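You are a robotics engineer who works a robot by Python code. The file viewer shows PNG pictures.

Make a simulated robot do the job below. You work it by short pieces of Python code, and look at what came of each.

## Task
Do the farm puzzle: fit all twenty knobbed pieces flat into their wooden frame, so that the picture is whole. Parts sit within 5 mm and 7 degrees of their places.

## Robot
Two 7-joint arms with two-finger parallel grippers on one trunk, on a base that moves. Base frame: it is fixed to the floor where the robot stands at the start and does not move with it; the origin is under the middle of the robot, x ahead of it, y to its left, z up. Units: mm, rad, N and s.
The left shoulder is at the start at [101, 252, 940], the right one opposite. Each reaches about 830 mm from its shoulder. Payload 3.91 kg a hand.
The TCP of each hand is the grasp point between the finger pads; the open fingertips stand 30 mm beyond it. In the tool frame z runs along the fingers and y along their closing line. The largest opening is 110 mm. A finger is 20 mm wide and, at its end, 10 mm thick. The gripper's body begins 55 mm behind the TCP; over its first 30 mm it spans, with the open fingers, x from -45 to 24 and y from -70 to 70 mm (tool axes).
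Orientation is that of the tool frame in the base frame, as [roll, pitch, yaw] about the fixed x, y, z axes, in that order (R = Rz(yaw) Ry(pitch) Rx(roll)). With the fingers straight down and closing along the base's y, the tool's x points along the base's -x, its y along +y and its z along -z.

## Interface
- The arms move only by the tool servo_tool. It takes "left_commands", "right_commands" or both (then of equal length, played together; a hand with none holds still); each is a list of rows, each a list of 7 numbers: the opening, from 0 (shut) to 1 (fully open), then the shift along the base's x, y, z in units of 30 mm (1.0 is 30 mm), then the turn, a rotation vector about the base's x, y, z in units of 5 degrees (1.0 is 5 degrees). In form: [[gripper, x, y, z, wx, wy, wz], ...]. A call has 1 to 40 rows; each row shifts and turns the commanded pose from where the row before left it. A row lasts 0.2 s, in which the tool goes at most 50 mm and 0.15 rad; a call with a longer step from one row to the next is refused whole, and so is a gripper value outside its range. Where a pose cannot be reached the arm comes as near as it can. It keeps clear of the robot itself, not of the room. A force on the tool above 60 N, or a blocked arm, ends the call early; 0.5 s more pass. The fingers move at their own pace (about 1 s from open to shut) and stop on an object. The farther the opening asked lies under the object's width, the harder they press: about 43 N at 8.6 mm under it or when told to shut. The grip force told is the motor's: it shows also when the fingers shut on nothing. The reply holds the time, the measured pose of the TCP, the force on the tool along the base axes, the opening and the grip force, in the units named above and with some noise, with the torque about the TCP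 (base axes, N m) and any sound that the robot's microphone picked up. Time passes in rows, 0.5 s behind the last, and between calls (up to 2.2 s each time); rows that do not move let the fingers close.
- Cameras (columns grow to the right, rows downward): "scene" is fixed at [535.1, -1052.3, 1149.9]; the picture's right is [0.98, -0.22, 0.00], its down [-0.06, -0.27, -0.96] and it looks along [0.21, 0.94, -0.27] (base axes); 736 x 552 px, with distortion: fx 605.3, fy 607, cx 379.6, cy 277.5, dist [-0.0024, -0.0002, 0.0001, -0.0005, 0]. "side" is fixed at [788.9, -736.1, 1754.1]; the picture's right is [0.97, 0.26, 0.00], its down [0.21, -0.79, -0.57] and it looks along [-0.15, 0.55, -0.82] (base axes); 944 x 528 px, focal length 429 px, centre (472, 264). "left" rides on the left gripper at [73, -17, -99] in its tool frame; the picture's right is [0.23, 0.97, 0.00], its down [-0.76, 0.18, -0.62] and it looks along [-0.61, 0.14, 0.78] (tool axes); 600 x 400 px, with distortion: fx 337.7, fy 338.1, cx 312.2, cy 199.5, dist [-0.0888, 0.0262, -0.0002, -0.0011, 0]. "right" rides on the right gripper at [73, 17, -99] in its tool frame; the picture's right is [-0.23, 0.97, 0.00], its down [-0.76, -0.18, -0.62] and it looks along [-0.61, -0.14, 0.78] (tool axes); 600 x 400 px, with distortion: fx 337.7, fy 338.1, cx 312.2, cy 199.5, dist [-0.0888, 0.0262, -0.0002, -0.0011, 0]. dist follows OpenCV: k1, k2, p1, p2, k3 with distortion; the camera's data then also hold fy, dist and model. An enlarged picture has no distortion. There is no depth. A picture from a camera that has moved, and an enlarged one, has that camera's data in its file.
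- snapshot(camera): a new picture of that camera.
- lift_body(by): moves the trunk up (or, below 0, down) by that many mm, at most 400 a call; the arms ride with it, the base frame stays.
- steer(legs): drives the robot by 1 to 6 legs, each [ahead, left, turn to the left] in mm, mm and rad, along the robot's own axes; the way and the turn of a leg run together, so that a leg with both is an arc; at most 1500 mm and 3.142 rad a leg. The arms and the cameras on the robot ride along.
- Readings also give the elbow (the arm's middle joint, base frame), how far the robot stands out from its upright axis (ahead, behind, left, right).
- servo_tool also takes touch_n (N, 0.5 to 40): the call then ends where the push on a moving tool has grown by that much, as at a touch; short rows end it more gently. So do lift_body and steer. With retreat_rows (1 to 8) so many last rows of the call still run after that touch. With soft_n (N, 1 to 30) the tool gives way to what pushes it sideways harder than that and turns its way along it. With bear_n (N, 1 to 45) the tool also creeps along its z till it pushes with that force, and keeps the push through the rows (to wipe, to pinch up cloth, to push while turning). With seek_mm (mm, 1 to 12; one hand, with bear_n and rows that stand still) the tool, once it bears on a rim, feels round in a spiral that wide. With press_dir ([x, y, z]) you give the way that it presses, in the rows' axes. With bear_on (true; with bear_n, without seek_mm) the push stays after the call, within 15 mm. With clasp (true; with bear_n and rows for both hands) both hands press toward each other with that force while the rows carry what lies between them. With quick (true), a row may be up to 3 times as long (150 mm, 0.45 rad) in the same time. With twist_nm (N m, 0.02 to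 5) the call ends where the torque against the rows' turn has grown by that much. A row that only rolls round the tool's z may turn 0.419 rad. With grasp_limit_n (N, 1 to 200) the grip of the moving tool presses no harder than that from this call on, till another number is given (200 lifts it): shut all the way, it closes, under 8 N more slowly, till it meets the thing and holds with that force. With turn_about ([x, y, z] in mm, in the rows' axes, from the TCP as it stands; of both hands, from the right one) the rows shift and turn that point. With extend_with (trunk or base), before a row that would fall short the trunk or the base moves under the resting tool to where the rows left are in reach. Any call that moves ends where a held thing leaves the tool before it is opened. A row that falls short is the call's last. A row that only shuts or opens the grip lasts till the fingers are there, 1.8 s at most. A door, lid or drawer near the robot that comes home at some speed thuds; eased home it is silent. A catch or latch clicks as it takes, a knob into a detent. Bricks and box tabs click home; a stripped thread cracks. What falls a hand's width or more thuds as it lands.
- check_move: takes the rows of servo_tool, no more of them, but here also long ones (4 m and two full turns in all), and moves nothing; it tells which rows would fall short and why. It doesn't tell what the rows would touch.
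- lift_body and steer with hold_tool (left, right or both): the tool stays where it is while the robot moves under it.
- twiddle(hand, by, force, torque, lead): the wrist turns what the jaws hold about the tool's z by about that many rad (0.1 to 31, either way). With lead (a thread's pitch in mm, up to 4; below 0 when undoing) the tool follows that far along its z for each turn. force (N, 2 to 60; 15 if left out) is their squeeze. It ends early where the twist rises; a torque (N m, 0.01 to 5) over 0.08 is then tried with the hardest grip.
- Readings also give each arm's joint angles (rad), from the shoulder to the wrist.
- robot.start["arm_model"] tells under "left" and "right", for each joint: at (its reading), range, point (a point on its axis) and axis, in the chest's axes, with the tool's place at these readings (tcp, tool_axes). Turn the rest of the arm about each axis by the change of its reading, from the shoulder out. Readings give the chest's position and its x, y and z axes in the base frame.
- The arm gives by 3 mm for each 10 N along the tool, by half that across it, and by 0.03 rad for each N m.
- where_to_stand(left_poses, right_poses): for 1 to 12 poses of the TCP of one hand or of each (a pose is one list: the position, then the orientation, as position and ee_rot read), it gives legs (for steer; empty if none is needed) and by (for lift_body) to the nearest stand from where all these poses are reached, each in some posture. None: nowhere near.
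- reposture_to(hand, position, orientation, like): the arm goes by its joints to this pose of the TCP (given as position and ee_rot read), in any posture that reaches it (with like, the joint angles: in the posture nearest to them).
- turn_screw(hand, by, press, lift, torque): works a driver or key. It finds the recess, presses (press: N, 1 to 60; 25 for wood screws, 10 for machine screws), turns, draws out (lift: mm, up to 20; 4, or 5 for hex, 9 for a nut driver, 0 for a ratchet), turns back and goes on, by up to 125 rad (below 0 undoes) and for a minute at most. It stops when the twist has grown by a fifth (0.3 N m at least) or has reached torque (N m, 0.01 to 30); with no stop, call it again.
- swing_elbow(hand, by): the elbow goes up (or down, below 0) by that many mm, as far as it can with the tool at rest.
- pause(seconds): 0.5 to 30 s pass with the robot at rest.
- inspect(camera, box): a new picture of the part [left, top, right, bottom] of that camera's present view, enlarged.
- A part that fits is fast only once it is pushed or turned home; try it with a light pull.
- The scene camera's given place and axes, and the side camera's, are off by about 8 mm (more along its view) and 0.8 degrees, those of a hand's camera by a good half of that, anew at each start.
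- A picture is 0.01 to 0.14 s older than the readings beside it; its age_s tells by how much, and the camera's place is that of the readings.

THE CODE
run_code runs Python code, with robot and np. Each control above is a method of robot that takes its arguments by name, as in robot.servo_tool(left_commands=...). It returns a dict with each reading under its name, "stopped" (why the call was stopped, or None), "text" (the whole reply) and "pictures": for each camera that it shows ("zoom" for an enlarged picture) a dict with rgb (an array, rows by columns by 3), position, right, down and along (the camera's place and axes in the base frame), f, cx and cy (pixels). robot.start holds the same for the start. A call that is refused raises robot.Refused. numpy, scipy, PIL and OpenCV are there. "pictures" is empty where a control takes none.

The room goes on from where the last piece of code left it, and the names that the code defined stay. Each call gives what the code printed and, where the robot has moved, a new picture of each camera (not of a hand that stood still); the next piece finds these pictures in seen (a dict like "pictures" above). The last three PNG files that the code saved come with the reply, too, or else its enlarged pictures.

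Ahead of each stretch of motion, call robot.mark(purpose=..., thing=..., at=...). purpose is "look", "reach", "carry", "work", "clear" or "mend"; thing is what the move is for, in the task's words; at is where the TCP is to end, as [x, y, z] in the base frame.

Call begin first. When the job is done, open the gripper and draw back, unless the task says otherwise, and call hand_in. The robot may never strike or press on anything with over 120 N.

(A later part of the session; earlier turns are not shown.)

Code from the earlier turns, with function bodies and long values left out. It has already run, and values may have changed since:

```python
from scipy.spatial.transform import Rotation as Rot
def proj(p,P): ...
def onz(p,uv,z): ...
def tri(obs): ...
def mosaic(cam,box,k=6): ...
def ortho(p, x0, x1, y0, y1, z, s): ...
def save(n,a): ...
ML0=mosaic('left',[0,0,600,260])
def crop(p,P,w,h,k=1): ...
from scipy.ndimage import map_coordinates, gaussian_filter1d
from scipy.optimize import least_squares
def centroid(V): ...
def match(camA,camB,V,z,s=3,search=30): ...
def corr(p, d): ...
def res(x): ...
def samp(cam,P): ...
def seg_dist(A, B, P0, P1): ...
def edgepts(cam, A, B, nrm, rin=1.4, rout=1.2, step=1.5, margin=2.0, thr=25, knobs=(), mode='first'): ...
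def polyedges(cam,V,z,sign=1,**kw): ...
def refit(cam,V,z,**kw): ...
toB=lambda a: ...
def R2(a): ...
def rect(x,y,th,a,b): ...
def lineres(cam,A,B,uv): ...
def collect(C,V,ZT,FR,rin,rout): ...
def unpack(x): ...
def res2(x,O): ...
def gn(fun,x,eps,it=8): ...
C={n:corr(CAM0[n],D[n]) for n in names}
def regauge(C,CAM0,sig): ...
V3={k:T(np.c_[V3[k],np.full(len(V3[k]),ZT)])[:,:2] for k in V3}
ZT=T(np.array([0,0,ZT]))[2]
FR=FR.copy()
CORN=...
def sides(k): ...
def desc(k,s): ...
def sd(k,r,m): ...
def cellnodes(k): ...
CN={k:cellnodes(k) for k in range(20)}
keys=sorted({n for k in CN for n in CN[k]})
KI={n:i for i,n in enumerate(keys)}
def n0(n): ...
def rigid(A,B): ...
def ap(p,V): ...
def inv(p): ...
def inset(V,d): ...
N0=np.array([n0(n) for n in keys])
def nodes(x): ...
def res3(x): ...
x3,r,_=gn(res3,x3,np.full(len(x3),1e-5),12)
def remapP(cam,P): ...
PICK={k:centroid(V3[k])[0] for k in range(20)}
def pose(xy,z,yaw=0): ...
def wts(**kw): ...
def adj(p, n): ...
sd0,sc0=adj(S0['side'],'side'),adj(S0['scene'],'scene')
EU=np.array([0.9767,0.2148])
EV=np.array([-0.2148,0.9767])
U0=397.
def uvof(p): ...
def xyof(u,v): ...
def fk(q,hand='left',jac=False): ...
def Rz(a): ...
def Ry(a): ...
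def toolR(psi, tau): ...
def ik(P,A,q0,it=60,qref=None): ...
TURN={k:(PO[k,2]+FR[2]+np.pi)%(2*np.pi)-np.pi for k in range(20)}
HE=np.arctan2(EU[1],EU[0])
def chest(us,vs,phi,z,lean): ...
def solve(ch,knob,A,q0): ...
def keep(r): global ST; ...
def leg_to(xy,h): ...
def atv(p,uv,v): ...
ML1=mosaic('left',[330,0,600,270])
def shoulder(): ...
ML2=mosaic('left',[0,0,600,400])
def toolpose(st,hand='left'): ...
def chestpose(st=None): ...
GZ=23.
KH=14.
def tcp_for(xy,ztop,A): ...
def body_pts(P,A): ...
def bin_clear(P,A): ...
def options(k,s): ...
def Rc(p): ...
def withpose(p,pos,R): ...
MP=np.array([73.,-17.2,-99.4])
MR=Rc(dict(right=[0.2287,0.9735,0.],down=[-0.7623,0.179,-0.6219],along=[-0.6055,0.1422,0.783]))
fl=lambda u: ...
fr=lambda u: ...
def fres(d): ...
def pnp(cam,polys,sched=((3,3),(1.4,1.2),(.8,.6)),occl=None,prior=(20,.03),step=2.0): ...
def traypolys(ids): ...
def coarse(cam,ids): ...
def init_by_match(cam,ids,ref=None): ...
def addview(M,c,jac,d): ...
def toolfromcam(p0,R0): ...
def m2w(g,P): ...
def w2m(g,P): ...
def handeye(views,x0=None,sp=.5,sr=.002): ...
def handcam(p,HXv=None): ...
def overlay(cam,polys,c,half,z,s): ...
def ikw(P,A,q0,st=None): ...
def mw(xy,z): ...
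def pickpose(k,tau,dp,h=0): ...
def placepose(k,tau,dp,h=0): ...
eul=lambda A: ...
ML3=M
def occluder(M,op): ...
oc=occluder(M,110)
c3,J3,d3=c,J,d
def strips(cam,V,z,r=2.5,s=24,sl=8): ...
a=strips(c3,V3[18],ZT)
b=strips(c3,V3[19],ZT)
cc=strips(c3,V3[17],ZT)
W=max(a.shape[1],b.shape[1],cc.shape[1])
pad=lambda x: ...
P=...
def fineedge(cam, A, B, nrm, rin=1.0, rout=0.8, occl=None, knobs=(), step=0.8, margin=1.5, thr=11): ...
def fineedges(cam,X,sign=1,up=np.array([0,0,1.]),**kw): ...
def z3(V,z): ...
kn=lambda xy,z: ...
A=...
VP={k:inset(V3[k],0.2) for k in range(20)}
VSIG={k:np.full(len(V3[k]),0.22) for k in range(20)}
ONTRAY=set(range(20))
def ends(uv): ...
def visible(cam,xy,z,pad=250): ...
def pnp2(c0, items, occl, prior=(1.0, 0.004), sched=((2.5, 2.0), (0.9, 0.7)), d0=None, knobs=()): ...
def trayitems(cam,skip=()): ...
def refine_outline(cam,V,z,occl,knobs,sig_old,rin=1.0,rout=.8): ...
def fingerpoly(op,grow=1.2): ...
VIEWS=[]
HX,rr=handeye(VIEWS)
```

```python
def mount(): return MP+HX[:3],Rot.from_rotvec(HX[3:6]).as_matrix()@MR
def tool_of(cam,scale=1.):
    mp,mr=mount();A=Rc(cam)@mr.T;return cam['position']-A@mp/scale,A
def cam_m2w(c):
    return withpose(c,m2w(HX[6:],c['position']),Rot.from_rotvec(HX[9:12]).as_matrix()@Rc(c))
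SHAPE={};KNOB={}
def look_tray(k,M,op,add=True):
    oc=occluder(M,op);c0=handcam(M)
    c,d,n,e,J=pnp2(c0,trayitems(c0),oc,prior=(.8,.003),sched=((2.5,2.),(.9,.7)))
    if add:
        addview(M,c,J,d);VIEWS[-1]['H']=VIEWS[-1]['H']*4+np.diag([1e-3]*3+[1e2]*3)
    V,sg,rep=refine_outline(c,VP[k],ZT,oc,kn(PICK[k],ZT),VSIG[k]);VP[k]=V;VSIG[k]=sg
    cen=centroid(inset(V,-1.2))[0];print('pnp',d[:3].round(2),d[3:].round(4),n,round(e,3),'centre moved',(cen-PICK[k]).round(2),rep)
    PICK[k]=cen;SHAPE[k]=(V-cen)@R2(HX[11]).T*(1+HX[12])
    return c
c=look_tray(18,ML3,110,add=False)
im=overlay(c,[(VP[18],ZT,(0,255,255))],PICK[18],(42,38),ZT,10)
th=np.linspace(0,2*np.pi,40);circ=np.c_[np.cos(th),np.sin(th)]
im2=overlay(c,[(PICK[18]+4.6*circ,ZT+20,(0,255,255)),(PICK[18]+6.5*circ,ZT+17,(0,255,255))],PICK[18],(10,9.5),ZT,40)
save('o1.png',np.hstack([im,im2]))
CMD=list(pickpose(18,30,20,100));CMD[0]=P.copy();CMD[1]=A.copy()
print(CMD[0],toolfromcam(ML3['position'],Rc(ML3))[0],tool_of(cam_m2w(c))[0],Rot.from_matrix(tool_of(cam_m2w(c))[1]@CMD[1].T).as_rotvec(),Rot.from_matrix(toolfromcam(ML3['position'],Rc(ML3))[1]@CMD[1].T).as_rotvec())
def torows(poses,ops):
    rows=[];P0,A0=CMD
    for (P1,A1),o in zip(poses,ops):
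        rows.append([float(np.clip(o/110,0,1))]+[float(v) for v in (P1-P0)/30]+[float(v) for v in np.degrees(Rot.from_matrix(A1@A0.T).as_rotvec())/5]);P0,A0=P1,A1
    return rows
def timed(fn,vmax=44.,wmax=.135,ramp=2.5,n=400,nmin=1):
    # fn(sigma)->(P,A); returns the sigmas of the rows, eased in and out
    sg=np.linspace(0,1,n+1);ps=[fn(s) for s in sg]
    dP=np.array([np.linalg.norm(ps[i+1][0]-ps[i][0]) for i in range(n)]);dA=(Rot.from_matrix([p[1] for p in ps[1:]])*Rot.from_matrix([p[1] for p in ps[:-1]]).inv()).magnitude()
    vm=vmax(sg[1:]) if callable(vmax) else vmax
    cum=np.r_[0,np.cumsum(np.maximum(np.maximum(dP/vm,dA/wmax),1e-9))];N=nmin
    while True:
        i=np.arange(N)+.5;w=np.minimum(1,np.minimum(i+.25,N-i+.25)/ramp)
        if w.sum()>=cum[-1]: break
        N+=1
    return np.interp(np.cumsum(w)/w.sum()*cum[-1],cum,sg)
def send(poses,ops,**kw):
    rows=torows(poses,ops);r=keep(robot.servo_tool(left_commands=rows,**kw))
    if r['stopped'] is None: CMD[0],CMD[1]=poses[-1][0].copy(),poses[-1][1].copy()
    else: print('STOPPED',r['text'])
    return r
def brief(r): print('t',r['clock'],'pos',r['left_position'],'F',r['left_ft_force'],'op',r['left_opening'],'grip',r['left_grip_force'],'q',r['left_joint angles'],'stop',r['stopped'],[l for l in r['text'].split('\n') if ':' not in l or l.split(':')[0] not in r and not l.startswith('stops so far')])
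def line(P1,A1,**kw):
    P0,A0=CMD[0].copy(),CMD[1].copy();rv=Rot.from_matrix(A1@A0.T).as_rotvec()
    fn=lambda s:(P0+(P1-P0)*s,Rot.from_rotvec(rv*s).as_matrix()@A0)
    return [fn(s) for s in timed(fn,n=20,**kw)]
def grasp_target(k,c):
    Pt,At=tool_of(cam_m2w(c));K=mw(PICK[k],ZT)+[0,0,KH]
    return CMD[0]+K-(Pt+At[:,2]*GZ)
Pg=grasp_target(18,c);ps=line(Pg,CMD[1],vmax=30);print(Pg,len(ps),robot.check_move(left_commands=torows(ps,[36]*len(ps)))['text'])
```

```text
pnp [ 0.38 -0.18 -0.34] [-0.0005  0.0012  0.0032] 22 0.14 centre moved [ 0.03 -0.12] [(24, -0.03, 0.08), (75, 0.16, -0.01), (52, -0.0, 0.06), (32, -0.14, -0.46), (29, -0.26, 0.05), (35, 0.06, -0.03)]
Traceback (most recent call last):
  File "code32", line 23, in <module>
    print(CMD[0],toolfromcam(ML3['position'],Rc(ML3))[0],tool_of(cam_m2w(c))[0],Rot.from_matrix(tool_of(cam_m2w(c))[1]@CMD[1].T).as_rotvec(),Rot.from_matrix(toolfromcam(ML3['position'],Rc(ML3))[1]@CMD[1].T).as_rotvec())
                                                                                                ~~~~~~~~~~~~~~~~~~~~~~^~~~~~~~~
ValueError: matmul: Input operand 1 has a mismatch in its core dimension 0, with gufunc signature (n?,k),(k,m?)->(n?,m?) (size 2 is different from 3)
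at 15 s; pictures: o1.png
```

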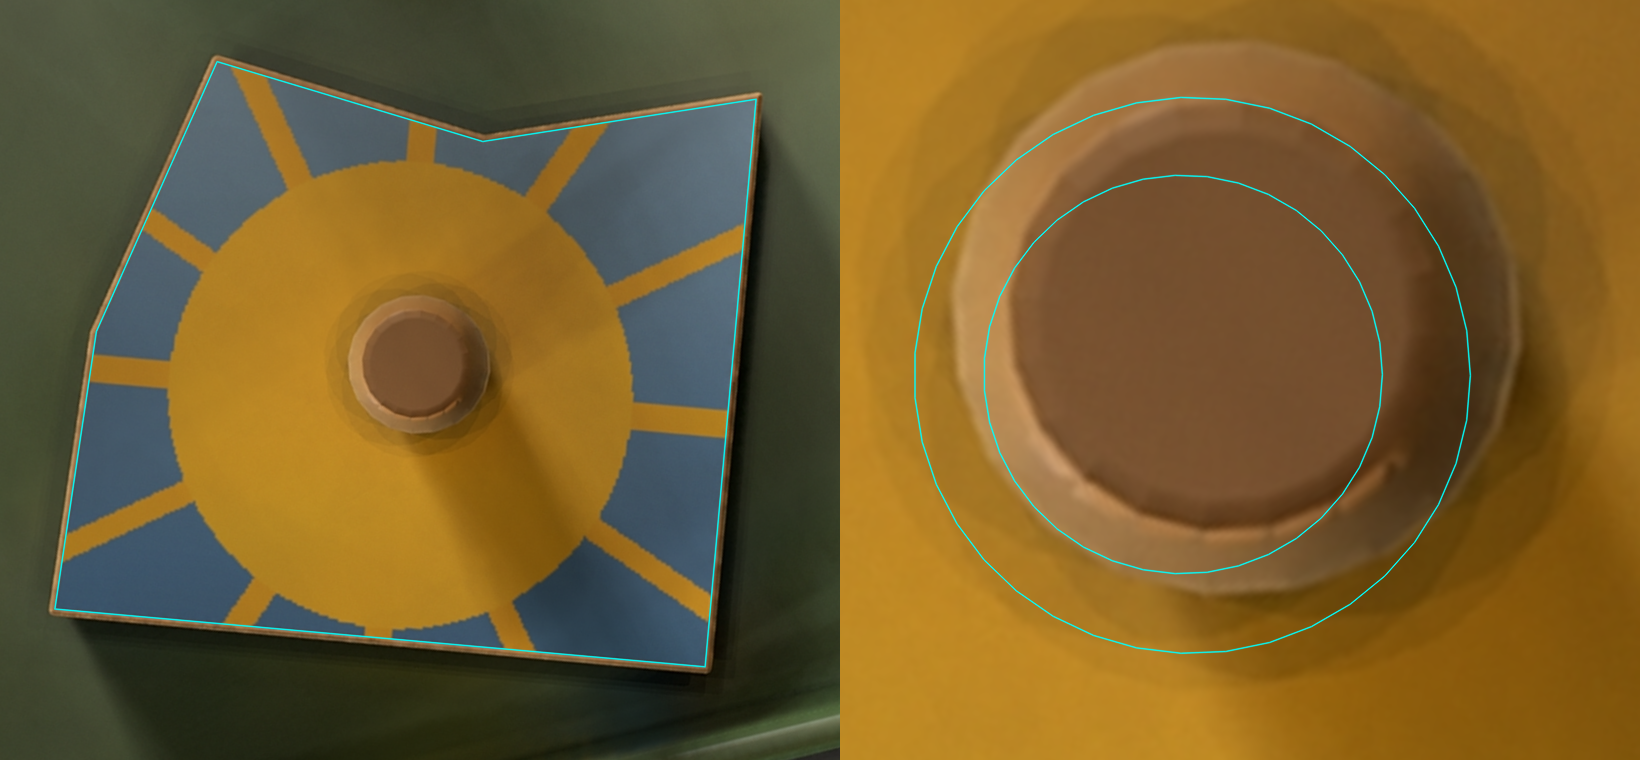

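```python
def knob_sil(cam,xy,z,n=48,occl=None):
    # silhouette of the 13 mm head (from 9 to 17 mm above the print); fit its centre
    xy=np.array(xy,float)
    for rng,stp in((3.0,.2),(.5,.04)):
        v=xy-cam['position'][:2];th=np.linspace(0,2*np.pi,n,endpoint=False);nr=np.c_[np.cos(th),np.sin(th)]
        hh=np.where(nr@v>-6.5,17.,9.)
        ts=np.arange(-rng*1.5-.3,rng*1.5+.3,.04)
        Pp=np.dstack([xy+nr[:,None,:]*(6.5+ts)[None,:,None],np.repeat((z+hh)[:,None],len(ts),1)])
        val,ok=samp(cam,Pp);g=np.linalg.norm(gaussian_filter1d(val,3,axis=1,order=1),axis=-1)*7.5;g=np.minimum(g,50)
        if occl is not None: g[occl(proj(cam,Pp[:,len(ts)//2]))]=0
        o=np.arange(-rng,rng+1e-6,stp);DX,DY=np.meshgrid(o,o);dn=DX[...,None]*nr[:,0]+DY[...,None]*nr[:,1]
        t=dn-(DX[...,None]**2+DY[...,None]**2-dn**2)/13
        sc=g[np.arange(n),np.clip(np.round((t-ts[0])/.04).astype(int),0,len(ts)-1)].mean(-1)
        j,i=np.unravel_index(sc.argmax(),sc.shape);xy=xy+[o[i],o[j]]
    return xy,float(sc.max())
kx,q_=knob_sil(c,PICK[18],ZT);print(kx-PICK[18],q_)
def hyp(k,V):
    W=inset(V,-1.2);cs=W[CORN[k]];mids=[W[s[1]] if len(s)==3 else W[s].mean(0) for s in sides(k)]
    return dict(v=W.mean(0),c=cs.mean(0),e8=(cs.mean(0)+np.mean(mids,0))/2,m=np.mean(mids,0),bb=centroid(W)[0])
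print({a:(b-kx).round(2) for a,b in hyp(18,VP[18]).items()})
for k in range(20):
    kk,q_=knob_sil(C['side'],PICK[k],ZT);print(k,(kk-PICK[k]).round(1),round(q_),{a:(b-kk).round(1).tolist() for a,b in hyp(k,VP[k]).items()})
```

```text
[0.9  1.34] 34.89556121826172
{'v': array([-4.48,  5.17]), 'c': array([0.53, 0.87]), 'e8': array([-0.07,  0.14]), 'm': array([-0.66, -0.58]), 'bb': array([-0.9 , -1.34])}
0 [-0.6 -1.7] 29 {'v': [0.1, 0.0], 'c': [-0.7, -1.1], 'e8': [0.1, 0.0], 'm': [0.8, 1.2], 'bb': [0.6, 1.6]}
1 [0.3 2.2] 27 {'v': [0.2, 0.4], 'c': [1.1, 1.4], 'e8': [0.2, 0.4], 'm': [-0.8, -0.5], 'bb': [-0.3, -2.2]}
2 [ 0.1 -0.4] 27 {'v': [0.9, 0.3], 'c': [1.8, -0.3], 'e8': [0.9, 0.3], 'm': [-0.0, 1.0], 'bb': [0.0, 0.4]}
3 [-1.1 -0. ] 22 {'v': [-2.6, 2.5], 'c': [-0.5, 0.7], 'e8': [-0.1, 0.1], 'm': [0.4, -0.4], 'bb': [1.0, 0.1]}
4 [0.7 1.5] 21 {'v': [-3.2, -2.2], 'c': [-1.0, 2.0], 'e8': [-0.2, 0.5], 'm': [0.6, -1.1], 'bb': [-0.9, -1.4]}
5 [1.7 0.7] 27 {'v': [-0.3, -0.7], 'c': [1.1, 0.2], 'e8': [-0.3, -0.7], 'm': [-1.6, -1.7], 'bb': [-1.6, -0.7]}
6 [-0.3 -1.6] 31 {'v': [3.5, 6.5], 'c': [-0.0, -0.6], 'e8': [0.1, 0.1], 'm': [0.3, 0.8], 'bb': [0.2, 1.6]}
7 [1.6 0. ] 29 {'v': [2.7, -2.6], 'c': [1.0, 0.8], 'e8': [-0.1, 0.3], 'm': [-1.2, -0.2], 'bb': [-1.5, 0.0]}
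8 [-0.6 -0.5] 32 {'v': [0.9, -4.5], 'c': [-1.0, 0.5], 'e8': [-0.2, 0.3], 'm': [0.6, 0.1], 'bb': [0.6, 0.5]}
9 [ 0.6 -0.6] 33 {'v': [1.4, -3.4], 'c': [-0.3, 1.2], 'e8': [-0.0, 0.5], 'm': [0.3, -0.1], 'bb': [-0.6, 0.6]}
10 [-0.6 -2.9] 24 {'v': [6.4, 1.1], 'c': [-0.1, -1.0], 'e8': [-0.1, 0.2], 'm': [-0.2, 1.3], 'bb': [0.6, 2.8]}
11 [0.2 0.5] 28 {'v': [0.1, 0.1], 'c': [-0.0, -0.1], 'e8': [0.1, 0.1], 'm': [0.2, 0.4], 'bb': [-0.2, -0.5]}
12 [ 0.4 -1.4] 31 {'v': [-3.8, 0.1], 'c': [0.8, -0.3], 'e8': [-0.3, 0.6], 'm': [-1.4, 1.5], 'bb': [-0.3, 1.3]}
13 [0.8 1.2] 31 {'v': [-3.9, -1.9], 'c': [0.5, 1.4], 'e8': [0.2, -0.2], 'm': [0.0, -1.8], 'bb': [-0.8, -1.1]}
14 [-0.9 -2.1] 30 {'v': [-1.5, 3.8], 'c': [-1.0, -0.9], 'e8': [0.2, -0.0], 'm': [1.3, 0.9], 'bb': [0.8, 2.0]}
15 [-0.6 -0.7] 34 {'v': [-6.4, 0.5], 'c': [0.1, -0.8], 'e8': [0.1, -0.1], 'm': [0.2, 0.6], 'bb': [0.6, 0.6]}
16 [-0.7 -1.9] 37 {'v': [-3.3, -1.4], 'c': [0.4, -1.7], 'e8': [0.2, 0.2], 'm': [0.0, 2.1], 'bb': [0.7, 1.7]}
17 [-1.  -0.1] 37 {'v': [1.9, 3.5], 'c': [0.1, 1.0], 'e8': [0.1, 0.1], 'm': [0.1, -0.8], 'bb': [1.1, 0.3]}
18 [0.6 1.1] 29 {'v': [-4.2, 5.4], 'c': [0.8, 1.1], 'e8': [0.3, 0.3], 'm': [-0.3, -0.4], 'bb': [-0.6, -1.1]}
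19 [0.4 1.7] 32 {'v': [0.4, 0.1], 'c': [1.4, 1.5], 'e8': [0.4, 0.1], 'm': [-0.5, -1.3], 'bb': [-0.3, -1.6]}
at 15 s; pictures: none, as the robot has not moved
```

```python
for k in range(20): PICK[k]=hyp(k,VP[k])['e8']
def shape(k): return (VP[k]-PICK[k])@R2(HX[11]).T*(1+HX[12])
def look_tray(k,M,op,add=True):
    oc=occluder(M,op);c0=handcam(M)
    c,d,n,e,J=pnp2(c0,trayitems(c0),oc,prior=(.8,.003),sched=((2.5,2.),(.9,.7)))
    if add:
        addview(M,c,J,d);VIEWS[-1]['H']=VIEWS[-1]['H']*4+np.diag([1e-3]*3+[1e2]*3)
    V,sg,rep=refine_outline(c,VP[k],ZT,oc,kn(PICK[k],ZT),VSIG[k]);VP[k]=V;VSIG[k]=sg
    cen=hyp(k,V)['e8'];kx,q_=knob_sil(c,cen,ZT)
    print('pnp',d[:3].round(2),d[3:].round(4),n,round(e,3),'knob moved',(cen-PICK[k]).round(2),'seen-model',(kx-cen).round(2),rep)
    PICK[k]=cen
    return c
LAY={}
def layout(verbose=True):
    SH={k:shape(k) for k in range(20)}
    def f(x):
        N=nodes(x);PO=x[3+2*len(keys):].reshape(-1,3);r=[]
        for k in range(20):
            W=inset(N[[KI[n] for n in CN[k]]],x[2]);Q=ap(PO[k],SH[k])
            t=np.roll(W,-1,0)-W;t/=np.linalg.norm(t,axis=1,keepdims=True);n=np.c_[t[:,1],-t[:,0]];Q2=np.roll(Q,-1,0)
            r+=[((Q*.8+Q2*.2-W)*n).sum(1)/VSIG[k],((Q*.2+Q2*.8-W)*n).sum(1)/VSIG[k]]
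        r=np.concatenate(r)
        return np.r_[r,1e-3*(x[3:3+2*len(keys)]-N0.ravel()),LAY['prior'](x) if 'prior' in LAY else []]
    x,r,H=gn(f,LAY.get('x',x3),np.full(len(x3),1e-5),5);LAY['x']=x;LAY['N']=nodes(x);LAY['PO']=x[3+2*len(keys):].reshape(-1,3);LAY['SH']=SH
    if verbose: print('layout W,H,inset',x[:3].round(3),'rms',r[:-2*len(keys)].std().round(2))
layout()
FW=np.r_[mw(FR[:2],FR[7])[:2],FR[2]+HX[11],FR[3:7]*(1+HX[12]),mw(FR[:2],FR[7])[2]];print(FW)
CMD=[np.array([832.6,-542.5,964.3]),toolR(HE+np.radians(20)-TURN[18],np.radians(30))];print(P)
CMD[0]=P.copy() if np.linalg.norm(P-CMD[0])<.2 else CMD[0]
def errs(M,c=None):
    p,a=toolfromcam(M['position'],Rc(M));s='cam-cmd %s %s'%((p-CMD[0]).round(2),Rot.from_matrix(a@CMD[1].T).as_rotvec().round(4))
    if c is not None:
        p,a=tool_of(c);s+=' seen-cmd %s %s'%((p-CMD[0]).round(2),Rot.from_matrix(a@CMD[1].T).as_rotvec().round(4))
    print(s)
errs(ML3,cam_m2w(c))
def torows(poses,ops):
    rows=[];P0,A0=CMD
    for (P1,A1),o in zip(poses,ops):
        rows.append([float(np.clip(o/110,0,1))]+[float(v) for v in (P1-P0)/30]+[float(v) for v in np.degrees(Rot.from_matrix(A1@A0.T).as_rotvec())/5]);P0,A0=P1,A1
    return rows
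def timed(fn,vmax=44.,wmax=.135,ramp=2.5,n=400,nmin=1):
    sg=np.linspace(0,1,n+1);ps=[fn(s) for s in sg]
    dP=np.array([np.linalg.norm(ps[i+1][0]-ps[i][0]) for i in range(n)]);dA=(Rot.from_matrix([p[1] for p in ps[1:]])*Rot.from_matrix([p[1] for p in ps[:-1]]).inv()).magnitude()
    vm=vmax(sg[1:]) if callable(vmax) else vmax
    cum=np.r_[0,np.cumsum(np.maximum(np.maximum(dP/vm,dA/wmax),1e-9))];N=nmin
    while True:
        i=np.arange(N)+.5;w=np.minimum(1,np.minimum(i+.25,N-i+.25)/ramp)
        if w.sum()>=cum[-1]: break
        N+=1
    return np.interp(np.cumsum(w)/w.sum()*cum[-1],cum,sg)
def send(poses,ops,**kw):
    rows=torows(poses,ops);r=keep(robot.servo_tool(left_commands=rows,**kw))
    if r['stopped'] is None: CMD[0],CMD[1]=poses[-1][0].copy(),poses[-1][1].copy()
    else: print('STOPPED',r['stopped'])
    return r
def brief(r): print('t',r['clock'],'pos',r['left_position'],'F',r['left_ft_force'],'op',r['left_opening'],'grip',r['left_grip_force'],'q',r['left_joint angles'],[l for l in r['text'].split('\n') if ':' not in l or l.split(':')[0] not in r and not l.startswith('stops so far')])
def line(P1,A1,**kw):
    P0,A0=CMD[0].copy(),CMD[1].copy();rv=Rot.from_matrix(A1@A0.T).as_rotvec()
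    fn=lambda s:(P0+(P1-P0)*s,Rot.from_rotvec(rv*s).as_matrix()@A0)
    return [fn(s) for s in timed(fn,n=20,**kw)]
def grasp_target(k,c):
    Pt,At=tool_of(cam_m2w(c));K=mw(PICK[k],ZT)+[0,0,KH]
    return CMD[0]+K-(Pt+At[:,2]*GZ)
Pg=grasp_target(18,c);ps=line(Pg,CMD[1],vmax=25);ops=np.linspace(95,30,len(ps));chk=robot.check_move(left_commands=torows(ps,ops))['text'];print(Pg,len(ps),chk)
if 'every row' in chk:
    robot.mark(purpose='reach',thing='the sun piece',at=[float(v) for v in Pg])
    r=send(ps,ops);brief(r);errs(r['pictures']['left'])
    z=robot.inspect(camera='scene',box=[500,350,623,460])
```

```text
layout W,H,inset [213.609 301.516   1.234] rms 0.74
[9.10450655e+02 3.04728739e+02 1.49818721e-01 2.13745191e+02
 3.01394212e+02 2.41352031e+02 3.31796779e+02 8.35263056e+02]
[[[ 820.70072664 -533.42505111  827.08101896]
  [ 820.68248739 -533.41684564  827.08101896]
  [ 820.66424814 -533.40864017  827.08101896]
  ...
  [ 817.74596793 -532.09576523  827.08101896]
  [ 817.72772868 -532.08755976  827.08101896]
  [ 817.70948943 -532.07935429  827.08101896]]

 [[ 820.63587498 -533.56920447  827.08101896]
  [ 820.61763572 -533.560999    827.08101896]
  [ 820.59939647 -533.55279353  827.08101896]
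  ...
  [ 817.68111626 -532.23991858  827.08101896]
  [ 817.66287701 -532.23171312  827.08101896]
  [ 817.64463776 -532.22350765  827.08101896]]

 [[ 820.57102331 -533.71335782  827.08101896]
  [ 820.55278406 -533.70515235  827.08101896]
  [ 820.53454481 -533.69694688  827.08101896]
  ...
  [ 817.6162646  -532.38407194  827.08101896]
  [ 817.59802535 -532.37586647  827.08101896]
  [ 817.5797861  -532.367661    827.08101896]]

 ...

 [[ 818.94973171 -537.31719169  827.08101896]
  [ 818.93149246 -537.30898622  827.08101896]
  [ 818.91325321 -537.30078075  827.08101896]
  ...
  [ 815.994973   -535.98790581  827.08101896]
  [ 815.97673375 -535.97970034  827.08101896]
  [ 815.9584945  -535.97149487  827.08101896]]

 [[ 818.88488005 -537.46134504  827.08101896]
  [ 818.8666408  -537.45313958  827.08101896]
  [ 818.84840154 -537.44493411  827.08101896]
  ...
  [ 815.93012134 -536.13205916  827.08101896]
  [ 815.91188208 -536.12385369  827.08101896]
  [ 815.89364283 -536.11564823  827.08101896]]

 [[ 818.82002838 -537.6054984   827.08101896]
  [ 818.80178913 -537.59729293  827.08101896]
  [ 818.78354988 -537.58908746  827.08101896]
  ...
  [ 815.86526967 -536.27621252  827.08101896]
  [ 815.84703042 -536.26800705  827.08101896]
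  [ 815.82879117 -536.25980158  827.08101896]]]
cam-cmd [-1.55 -0.99  0.57] [ 0.0022  0.0017 -0.0001] seen-cmd [-1.35 -1.31  0.25] [0.0016 0.0029 0.0031]
[ 833.72516477 -537.97675745  866.19729518] 6 every row is in reach
t 16.9 pos [834.6, -536.8, 868.3] F [0.3, 0.1, 0.2] op 29.7 grip 0.0 q [1.998, 0.658, -1.405, 0.848, -1.731, 1.049, 0.054] []
Traceback (most recent call last):
  File "code34", line 68, in <module>
    r=send(ps,ops);brief(r);errs(r['pictures']['left'])
                                 ~~~~~~~~~~~~~^^^^^^^^
KeyError: 'left'
at 17 s; pictures: scene, left, side
```

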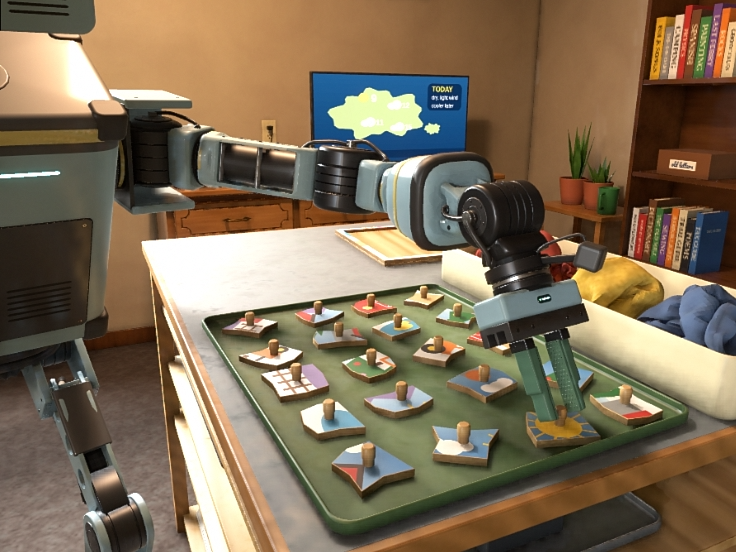

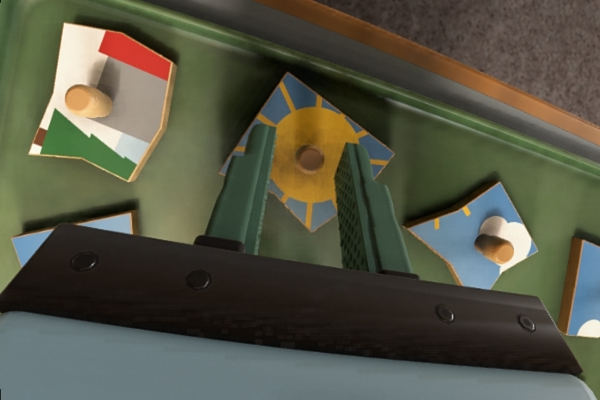

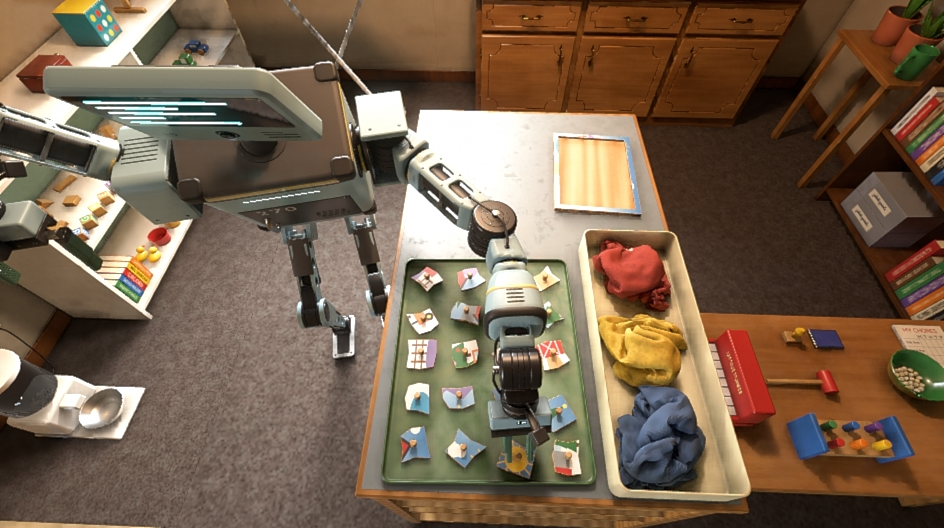

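```python
M=mosaic('left',[10,10,560,290]);op=ST['left_opening']
c0=handcam(M);c,d,n,e,J=pnp2(c0,trayitems(c0),occluder(M,op),prior=(1.5,.004));print(d.round(4),n,e)
errs(M,cam_m2w(c))
Pt,At=tool_of(cam_m2w(c));print('knob in tool',(At.T@(mw(PICK[18],ZT)+[0,0,KH]-Pt)).round(2))
addview(M,c,J,d);VIEWS[-1]['H']=VIEWS[-1]['H']*4+np.diag([1e-3]*3+[1e2]*3)
HX,rr=handeye(VIEWS,HX);print(rr[21:].round(1))
z=robot.inspect(camera='scene',box=[500,360,623,460]);save('o1.png',z['pictures']['zoom']['rgb'])
save('o2.png',crop(withpose(M,c['position'],Rc(c)),np.r_[PICK[18],ZT],1200,1000,1))
```

```text
[-0.3029 -0.5695  0.2075 -0.0019  0.0012  0.0026] 22 0.10781627862137884
cam-cmd [-0.11  1.06  2.66] [ 0.0044  0.0004 -0.0006] seen-cmd [-0.59  0.2   2.87] [0.0025 0.0016 0.002 ]
knob in tool [-0.27  1.22 25.86]
mount [ 3.9   0.81 -3.18] [-0.0033  0.0018 -0.0036] world [-9.67  0.16  5.1 ] [-0.0001 -0.0009  0.0039 -0.0054] cost 8.8 sd [0.3145 0.2374 0.4684 0.0011 0.0013 0.0015 0.4766 0.4282 0.6421 0.0008
 0.0007 0.0011 0.0009]
[ 0.5  0.8 -0.7 -0.5  0.1  0.7  0.5 -0.5  0.5 -0.1  0.3  0.5 -0.6 -0.5
 -0.2 -0.3 -0.6  0.4 -0.9 -0.1  0.8  0.3 -0.4 -1.5  0.2  0.8 -0.2  0.5
 -0.4 -1.1]
at 17 s; pictures: o1.png, o2.png
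```

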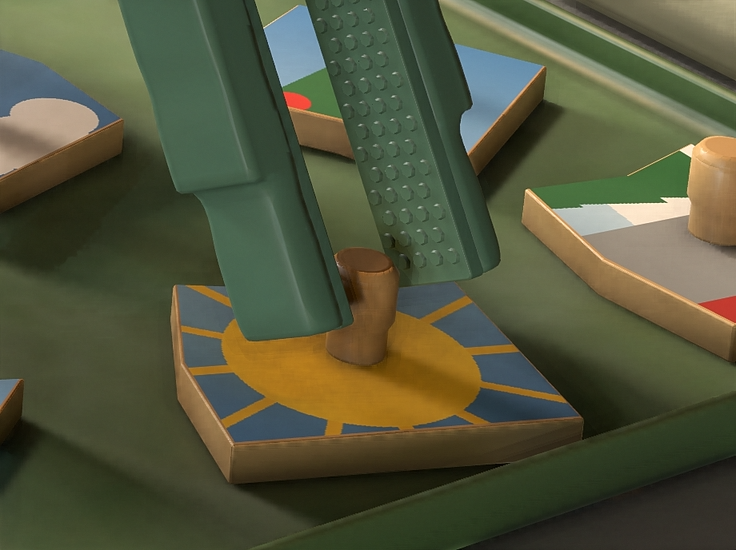

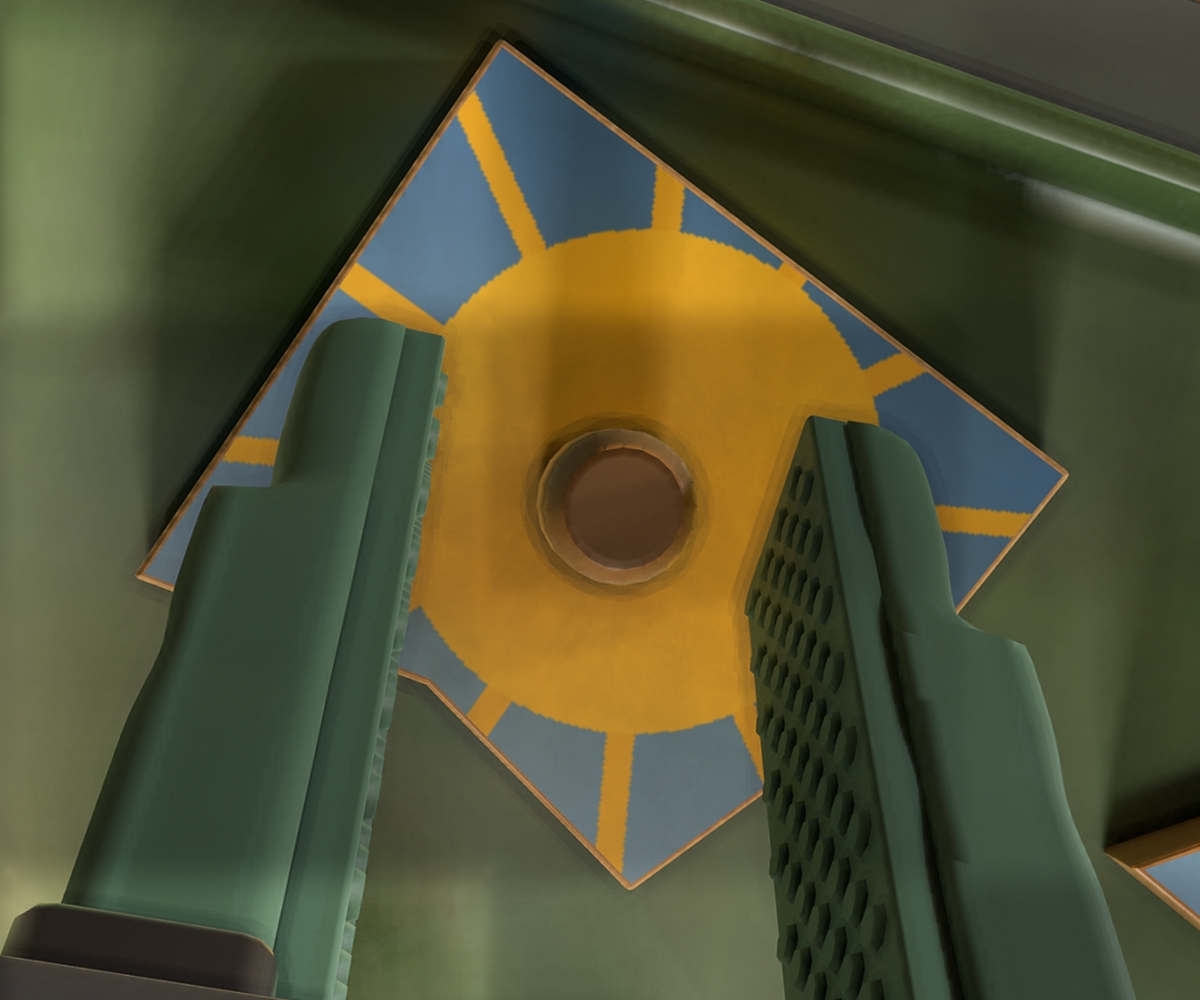

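```python
Pg=grasp_target(18,c);print(Pg-CMD[0])
ps=line(Pg,CMD[1],vmax=3,nmin=2);r=send(ps,np.linspace(24,19,len(ps)));brief(r)
M=mosaic('left',[10,10,560,290]);op=ST['left_opening']
c0=handcam(M);c,d,n,e,J=pnp2(c0,trayitems(c0),occluder(M,op),prior=(1.5,.004));print(d.round(4),n,e)
errs(M,cam_m2w(c))
Pt,At=tool_of(cam_m2w(c));print('knob in tool',(At.T@(mw(PICK[18],ZT)+[0,0,KH]-Pt)).round(2))
z=robot.inspect(camera='scene',box=[500,360,623,460]);save('o1.png',z['pictures']['zoom']['rgb'])
```

```text
[-0.77746641 -1.55919529 -2.63717628]
t 17.9 pos [832.4, -538.6, 864.8] F [0.0, 0.1, -0.9] op 18.5 grip 0.2 q [1.995, 0.649, -1.405, 0.838, -1.731, 1.044, 0.051] []
[ 5.980e-01  1.252e-01  9.307e-01 -1.200e-03  5.000e-04  2.000e-04] 21 0.08916802351222397
cam-cmd [-1.49 -0.1   1.2 ] [0.0036 0.0008 0.0003] seen-cmd [-0.96 -0.13  2.12] [0.0024 0.0013 0.0005]
knob in tool [-0.07 -0.81 22.22]
at 18 s; pictures: scene, left, side, o1.png
```

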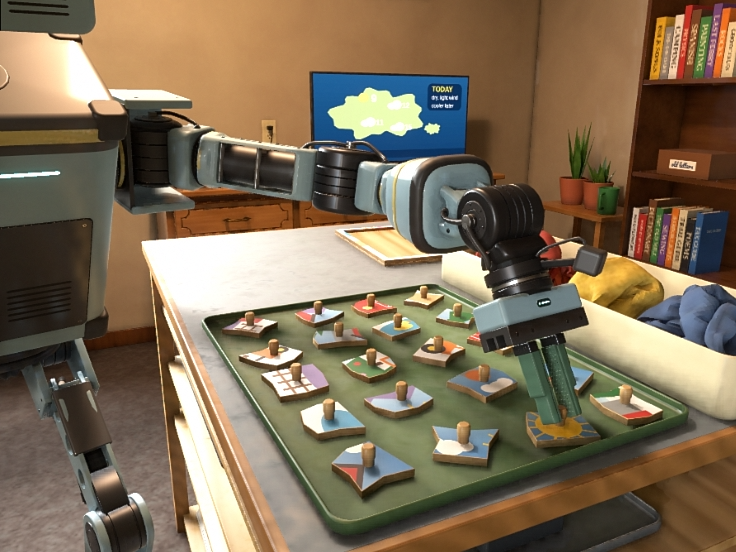

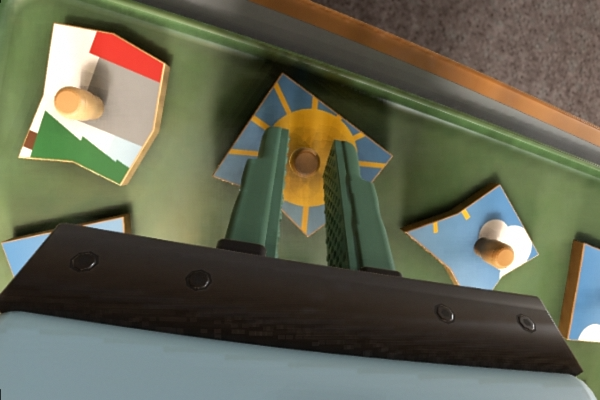

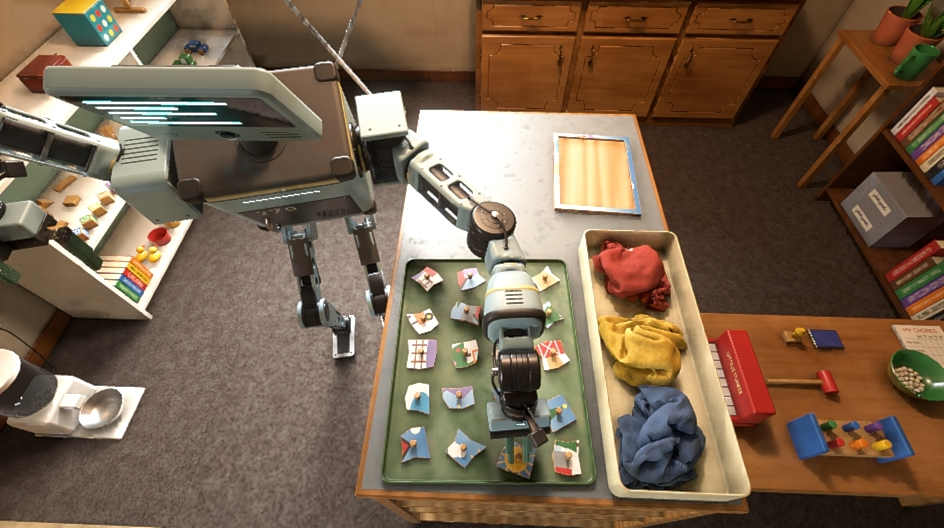

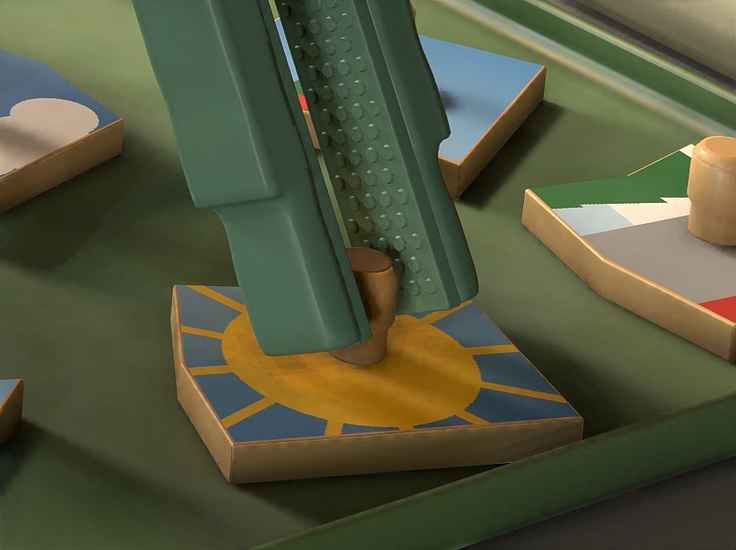

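```python
def meas_tray(skip):
    M=mosaic('left',[10,10,560,290]);op=ST['left_opening']
    c0=handcam(M);c,d,n,e,J=pnp2(c0,trayitems(c0,skip),occluder(M,op),prior=(1.5,.004));errs(M,cam_m2w(c));return M,c
M,c=meas_tray([18])
r=send([tuple(CMD)],[0]);brief(r)
M,c=meas_tray([18])
r=keep(robot.pause(seconds=1.0));brief(r)
M,c=meas_tray([18])
z=robot.inspect(camera='scene',box=[500,360,623,460]);save('o1.png',z['pictures']['zoom']['rgb'])
save('o2.png',overlay(c,[(VP[18],ZT,(0,255,255))],PICK[18],(42,38),ZT,12))
```

```text
cam-cmd [-1.49 -0.1   1.2 ] [0.0036 0.0008 0.0003] seen-cmd [-0.92 -0.22  2.12] [0.0025 0.0015 0.0007]
t 18.5 pos [832.4, -538.7, 864.5] F [-0.6, 0.9, 2.4] op 11.5 grip 43.2 q [1.995, 0.649, -1.407, 0.838, -1.733, 1.042, 0.052] []
cam-cmd [-1.07  0.72  1.48] [ 0.0032 -0.     -0.0024] seen-cmd [-0.94 -0.42  1.95] [0.0016 0.0003 0.0007]
t 19.5 pos [832.4, -538.6, 864.5] F [-0.4, -0.4, 1.9] op 11.5 grip 42.4 q [1.993, 0.649, -1.407, 0.838, -1.733, 1.042, 0.052] []
cam-cmd [-1.14  0.71  1.48] [ 0.0032 -0.0002 -0.0026] seen-cmd [-0.99 -0.39  1.93] [ 0.0016 -0.0003  0.0004]
at 20 s; pictures: scene, left, side, o1.png, o2.png
```

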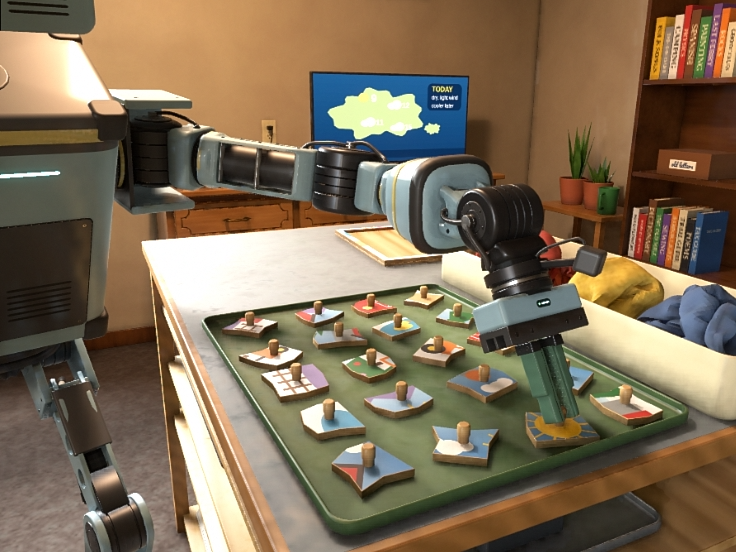

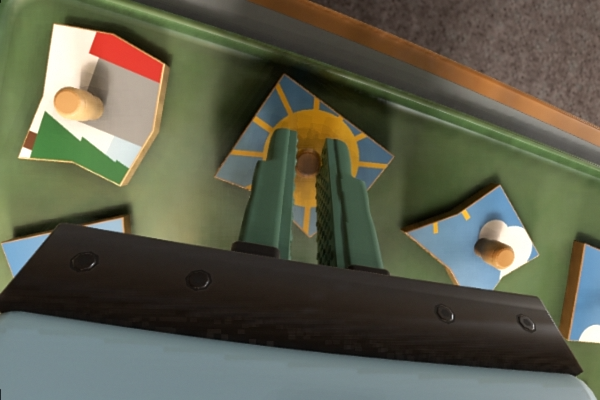

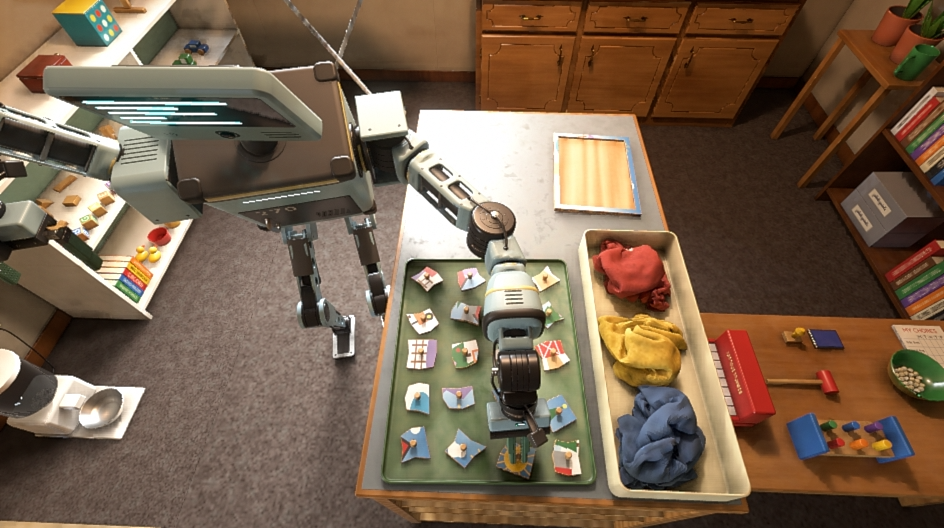

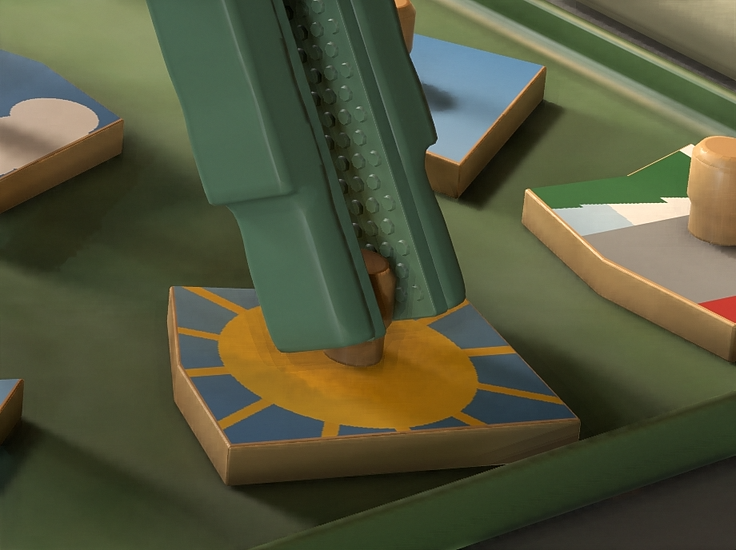

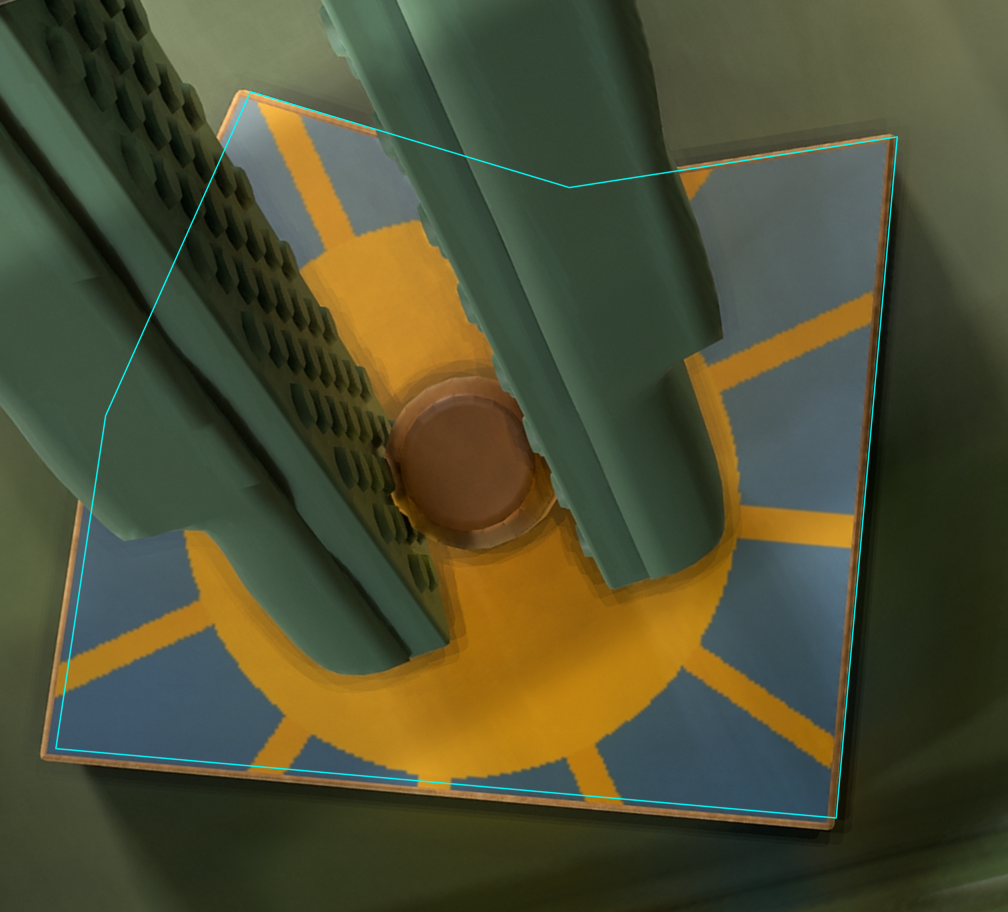

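```python
def T4(P,A): T=np.eye(4);T[:3,:3]=A;T[:3,3]=P;return T
def tf(T,X): return X@T[:3,:3].T+T[:3,3]
def toolcam(M):
    q=withpose(M,*mount());return q
def fit_held(k,M,H0,op,prior=(2,2,.4,.012,.012,.04),sched=((2.5,2.),(.8,.6))):
    # H: piece frame -> tool frame
    cam=toolcam(M);samp(cam,np.zeros((1,3)));oc=occluder(M,op);S=z3(shape(k),0);d=np.zeros(6);n=len(S)
    Hd=lambda d:H0@T4(d[:3],Rot.from_rotvec(d[3:]).as_matrix())
    for rin,rout in sched:
        H=Hd(d);I=[];U=[];Sg=[]
        for i,uv in enumerate(fineedges(cam,tf(H,S),up=H[:3,2],rin=rin,rout=rout,occl=oc)):
            if len(uv)>=6:
                for u in ends(uv): I.append(i);U.append(u);Sg.append(VSIG[k][i]*max(1,(20/len(uv))**.5))
        I,U,Sg=map(np.array,(I,U,Sg));ppm=cam['f']/np.linalg.norm(H[:3,3]-cam['position'])
        def e(d): X=tf(Hd(d),S);return lineres(cam,X[I],X[(I+1)%n],U)/ppm
        for rob in(0,1):
            def f(d):
                r=e(d)/Sg;return np.r_[np.sign(r)*2*np.sqrt(np.log1p(r*r/4)) if rob else r/4,d/np.array(prior)]
            s=least_squares(f,d,x_scale=[1,1,1,.01,.01,.01],loss='linear' if rob else 'soft_l1');d=s.x
    sdv=np.sqrt(np.diag(np.linalg.inv(s.jac.T@s.jac)))
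    print('held d',d[:3].round(2),d[3:].round(4),'edges',sorted(set(I.tolist())),'res',np.abs(e(d)).mean().round(3),np.abs(e(d)).max().round(2),'sd',sdv.round(3))
    return Hd(d)
def held_init(k,c):
    Pt,At=tool_of(cam_m2w(c));return np.linalg.inv(T4(Pt,At))@T4(mw(PICK[k],ZT),np.eye(3))
HELD=fit_held(18,M,held_init(18,c),11.5);print(HELD.round(3))
def slotpose(k,h=0,off=(0,0,0)):
    p=LAY['PO'][k]+np.array(off);return T4(np.r_[ap(FW[:3],p[:2]),FW[7]+h],Rz(p[2]+FW[2]))
def clear_of_bin(P,A,H=None):
    Q=np.vstack([body_pts(P,A),P+np.array([[x,y,30] for x in(-10,10) for y in(-45,45)])@A.T])
    if H is not None:
        th=np.linspace(0,2*np.pi,16);Q=np.vstack([Q,tf(T4(P,A)@H,np.c_[48*np.cos(th),48*np.sin(th),np.full(16,-8.)])])
    u=Q[:,:2]@EU-U0;v=Q[:,:2]@EV
    d1=np.linalg.norm(np.c_[np.maximum(453-u,0),np.maximum(v+185,0),np.maximum(Q[:,2]-897,0)],axis=1)
    d2=np.linalg.norm(np.c_[np.maximum(480-u,0),np.maximum(v+210,0),np.maximum(Q[:,2]-942,0)],axis=1)
    return min(d1.min(),d2.min())
def sstep(x): x=np.clip(x,0,1);return x*x*(3-2*x)
def azim(A): return np.arctan2(-A[0,1],A[1,1])+np.pi
def arch(P1,A1,up,down,Hc,bulge=0,wind=0):
    # from CMD: straight up by `up`, over in an arch, straight down by `down`; the grasp point is what travels
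    P0,A0=CMD[0].copy(),CMD[1].copy();K0=P0+A0[:,2]*GZ;K1=P1+A1[:,2]*GZ
    a0,a1=azim(A0),azim(A1);da=(a1-a0+np.pi)%(2*np.pi)-np.pi+2*np.pi*wind
    B0,B1=Rz(-a0)@A0,Rz(-a1)@A1;rv=Rot.from_matrix(B1@B0.T).as_rotvec()
    def fn(s):
        w=sstep((s-.08)/.84);z0=K0[2]+up;z1=K1[2]+down
        z=z0+(z1-z0)*w+Hc*np.sin(np.pi*np.clip((s-.04)/.92,0,1))**1.5-up*(1-np.clip(s/.14,0,1))**1.6-down*(1-np.clip((1-s)/.14,0,1))**1.6
        xy=K0[:2]+(K1[:2]-K0[:2])*w-EU*bulge*np.sin(np.pi*w)
        A=Rz(a0+da*w)@Rot.from_rotvec(rv*w).as_matrix()@B0
        return np.r_[xy,z]-A[:,2]*GZ,A
    return fn,da
def plan(P1,A1,up,down,H=None,wind=0,need=22):
    for Hc,bulge in((15,0),(35,0),(55,0),(55,40),(75,40),(95,40),(95,80),(120,80),(120,120)):
        fn,da=arch(P1,A1,up,down,Hc,bulge,wind);cl=np.array([clear_of_bin(*fn(s),H) for s in np.linspace(0,1,90)])
        if cl[8:-8].min()>=min(need,cl[0],cl[-1]): break
    ss=timed(fn,vmax=lambda s:np.where((s<.1)|(s>.9),20.,46.),wmax=.14,ramp=2.0,n=240);ps=[fn(s) for s in ss]
    print('arch',Hc,bulge,'turn',round(np.degrees(da)),'rows',len(ps),'clear',cl.min().round())
    return ps,ss
Tt=slotpose(18,14)@np.linalg.inv(HELD);ps,ss=plan(Tt[:3,3],Tt[:3,:3],45,40,HELD)
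print(np.array([np.r_[uvof(p+a[:,2]*GZ),(p+a[:,2]*GZ)[2]] for p,a in ps]).round().tolist())
print(robot.check_move(left_commands=torows(ps,[0]*len(ps)))['text'])
```

```text
held d [-0.8  -0.42 -0.01] [-0.0013 -0.0011  0.0005] edges [0, 1, 2, 3, 4] res 0.004 0.01 sd [0.035 0.042 0.124 0.009 0.005 0.001]
[[ 2.8000e-01 -8.2100e-01  4.9700e-01 -7.0730e+00]
 [-9.4600e-01 -3.2300e-01 -0.0000e+00 -2.0000e-03]
 [ 1.6100e-01 -4.7100e-01 -8.6700e-01  3.4147e+01]
 [ 0.0000e+00  0.0000e+00  0.0000e+00  1.0000e+00]]
arch 95 40 turn 103 rows 29 clear 27.0
[[302.0, -717.0, 851.0], [302.0, -717.0, 868.0], [302.0, -717.0, 887.0], [308.0, -690.0, 915.0], [318.0, -649.0, 931.0], [328.0, -607.0, 944.0], [338.0, -565.0, 954.0], [349.0, -522.0, 963.0], [360.0, -480.0, 971.0], [372.0, -437.0, 977.0], [385.0, -394.0, 982.0], [399.0, -351.0, 986.0], [413.0, -308.0, 989.0], [428.0, -265.0, 990.0], [443.0, -223.0, 991.0], [460.0, -180.0, 990.0], [477.0, -139.0, 988.0], [495.0, -97.0, 986.0], [513.0, -56.0, 982.0], [531.0, -15.0, 977.0], [550.0, 26.0, 971.0], [570.0, 66.0, 963.0], [589.0, 105.0, 955.0], [608.0, 145.0, 944.0], [628.0, 183.0, 930.0], [643.0, 215.0, 906.0], [644.0, 216.0, 887.0], [644.0, 216.0, 870.0], [644.0, 216.0, 862.0]]
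every row is in reach
at 20 s; pictures: scene, side
```

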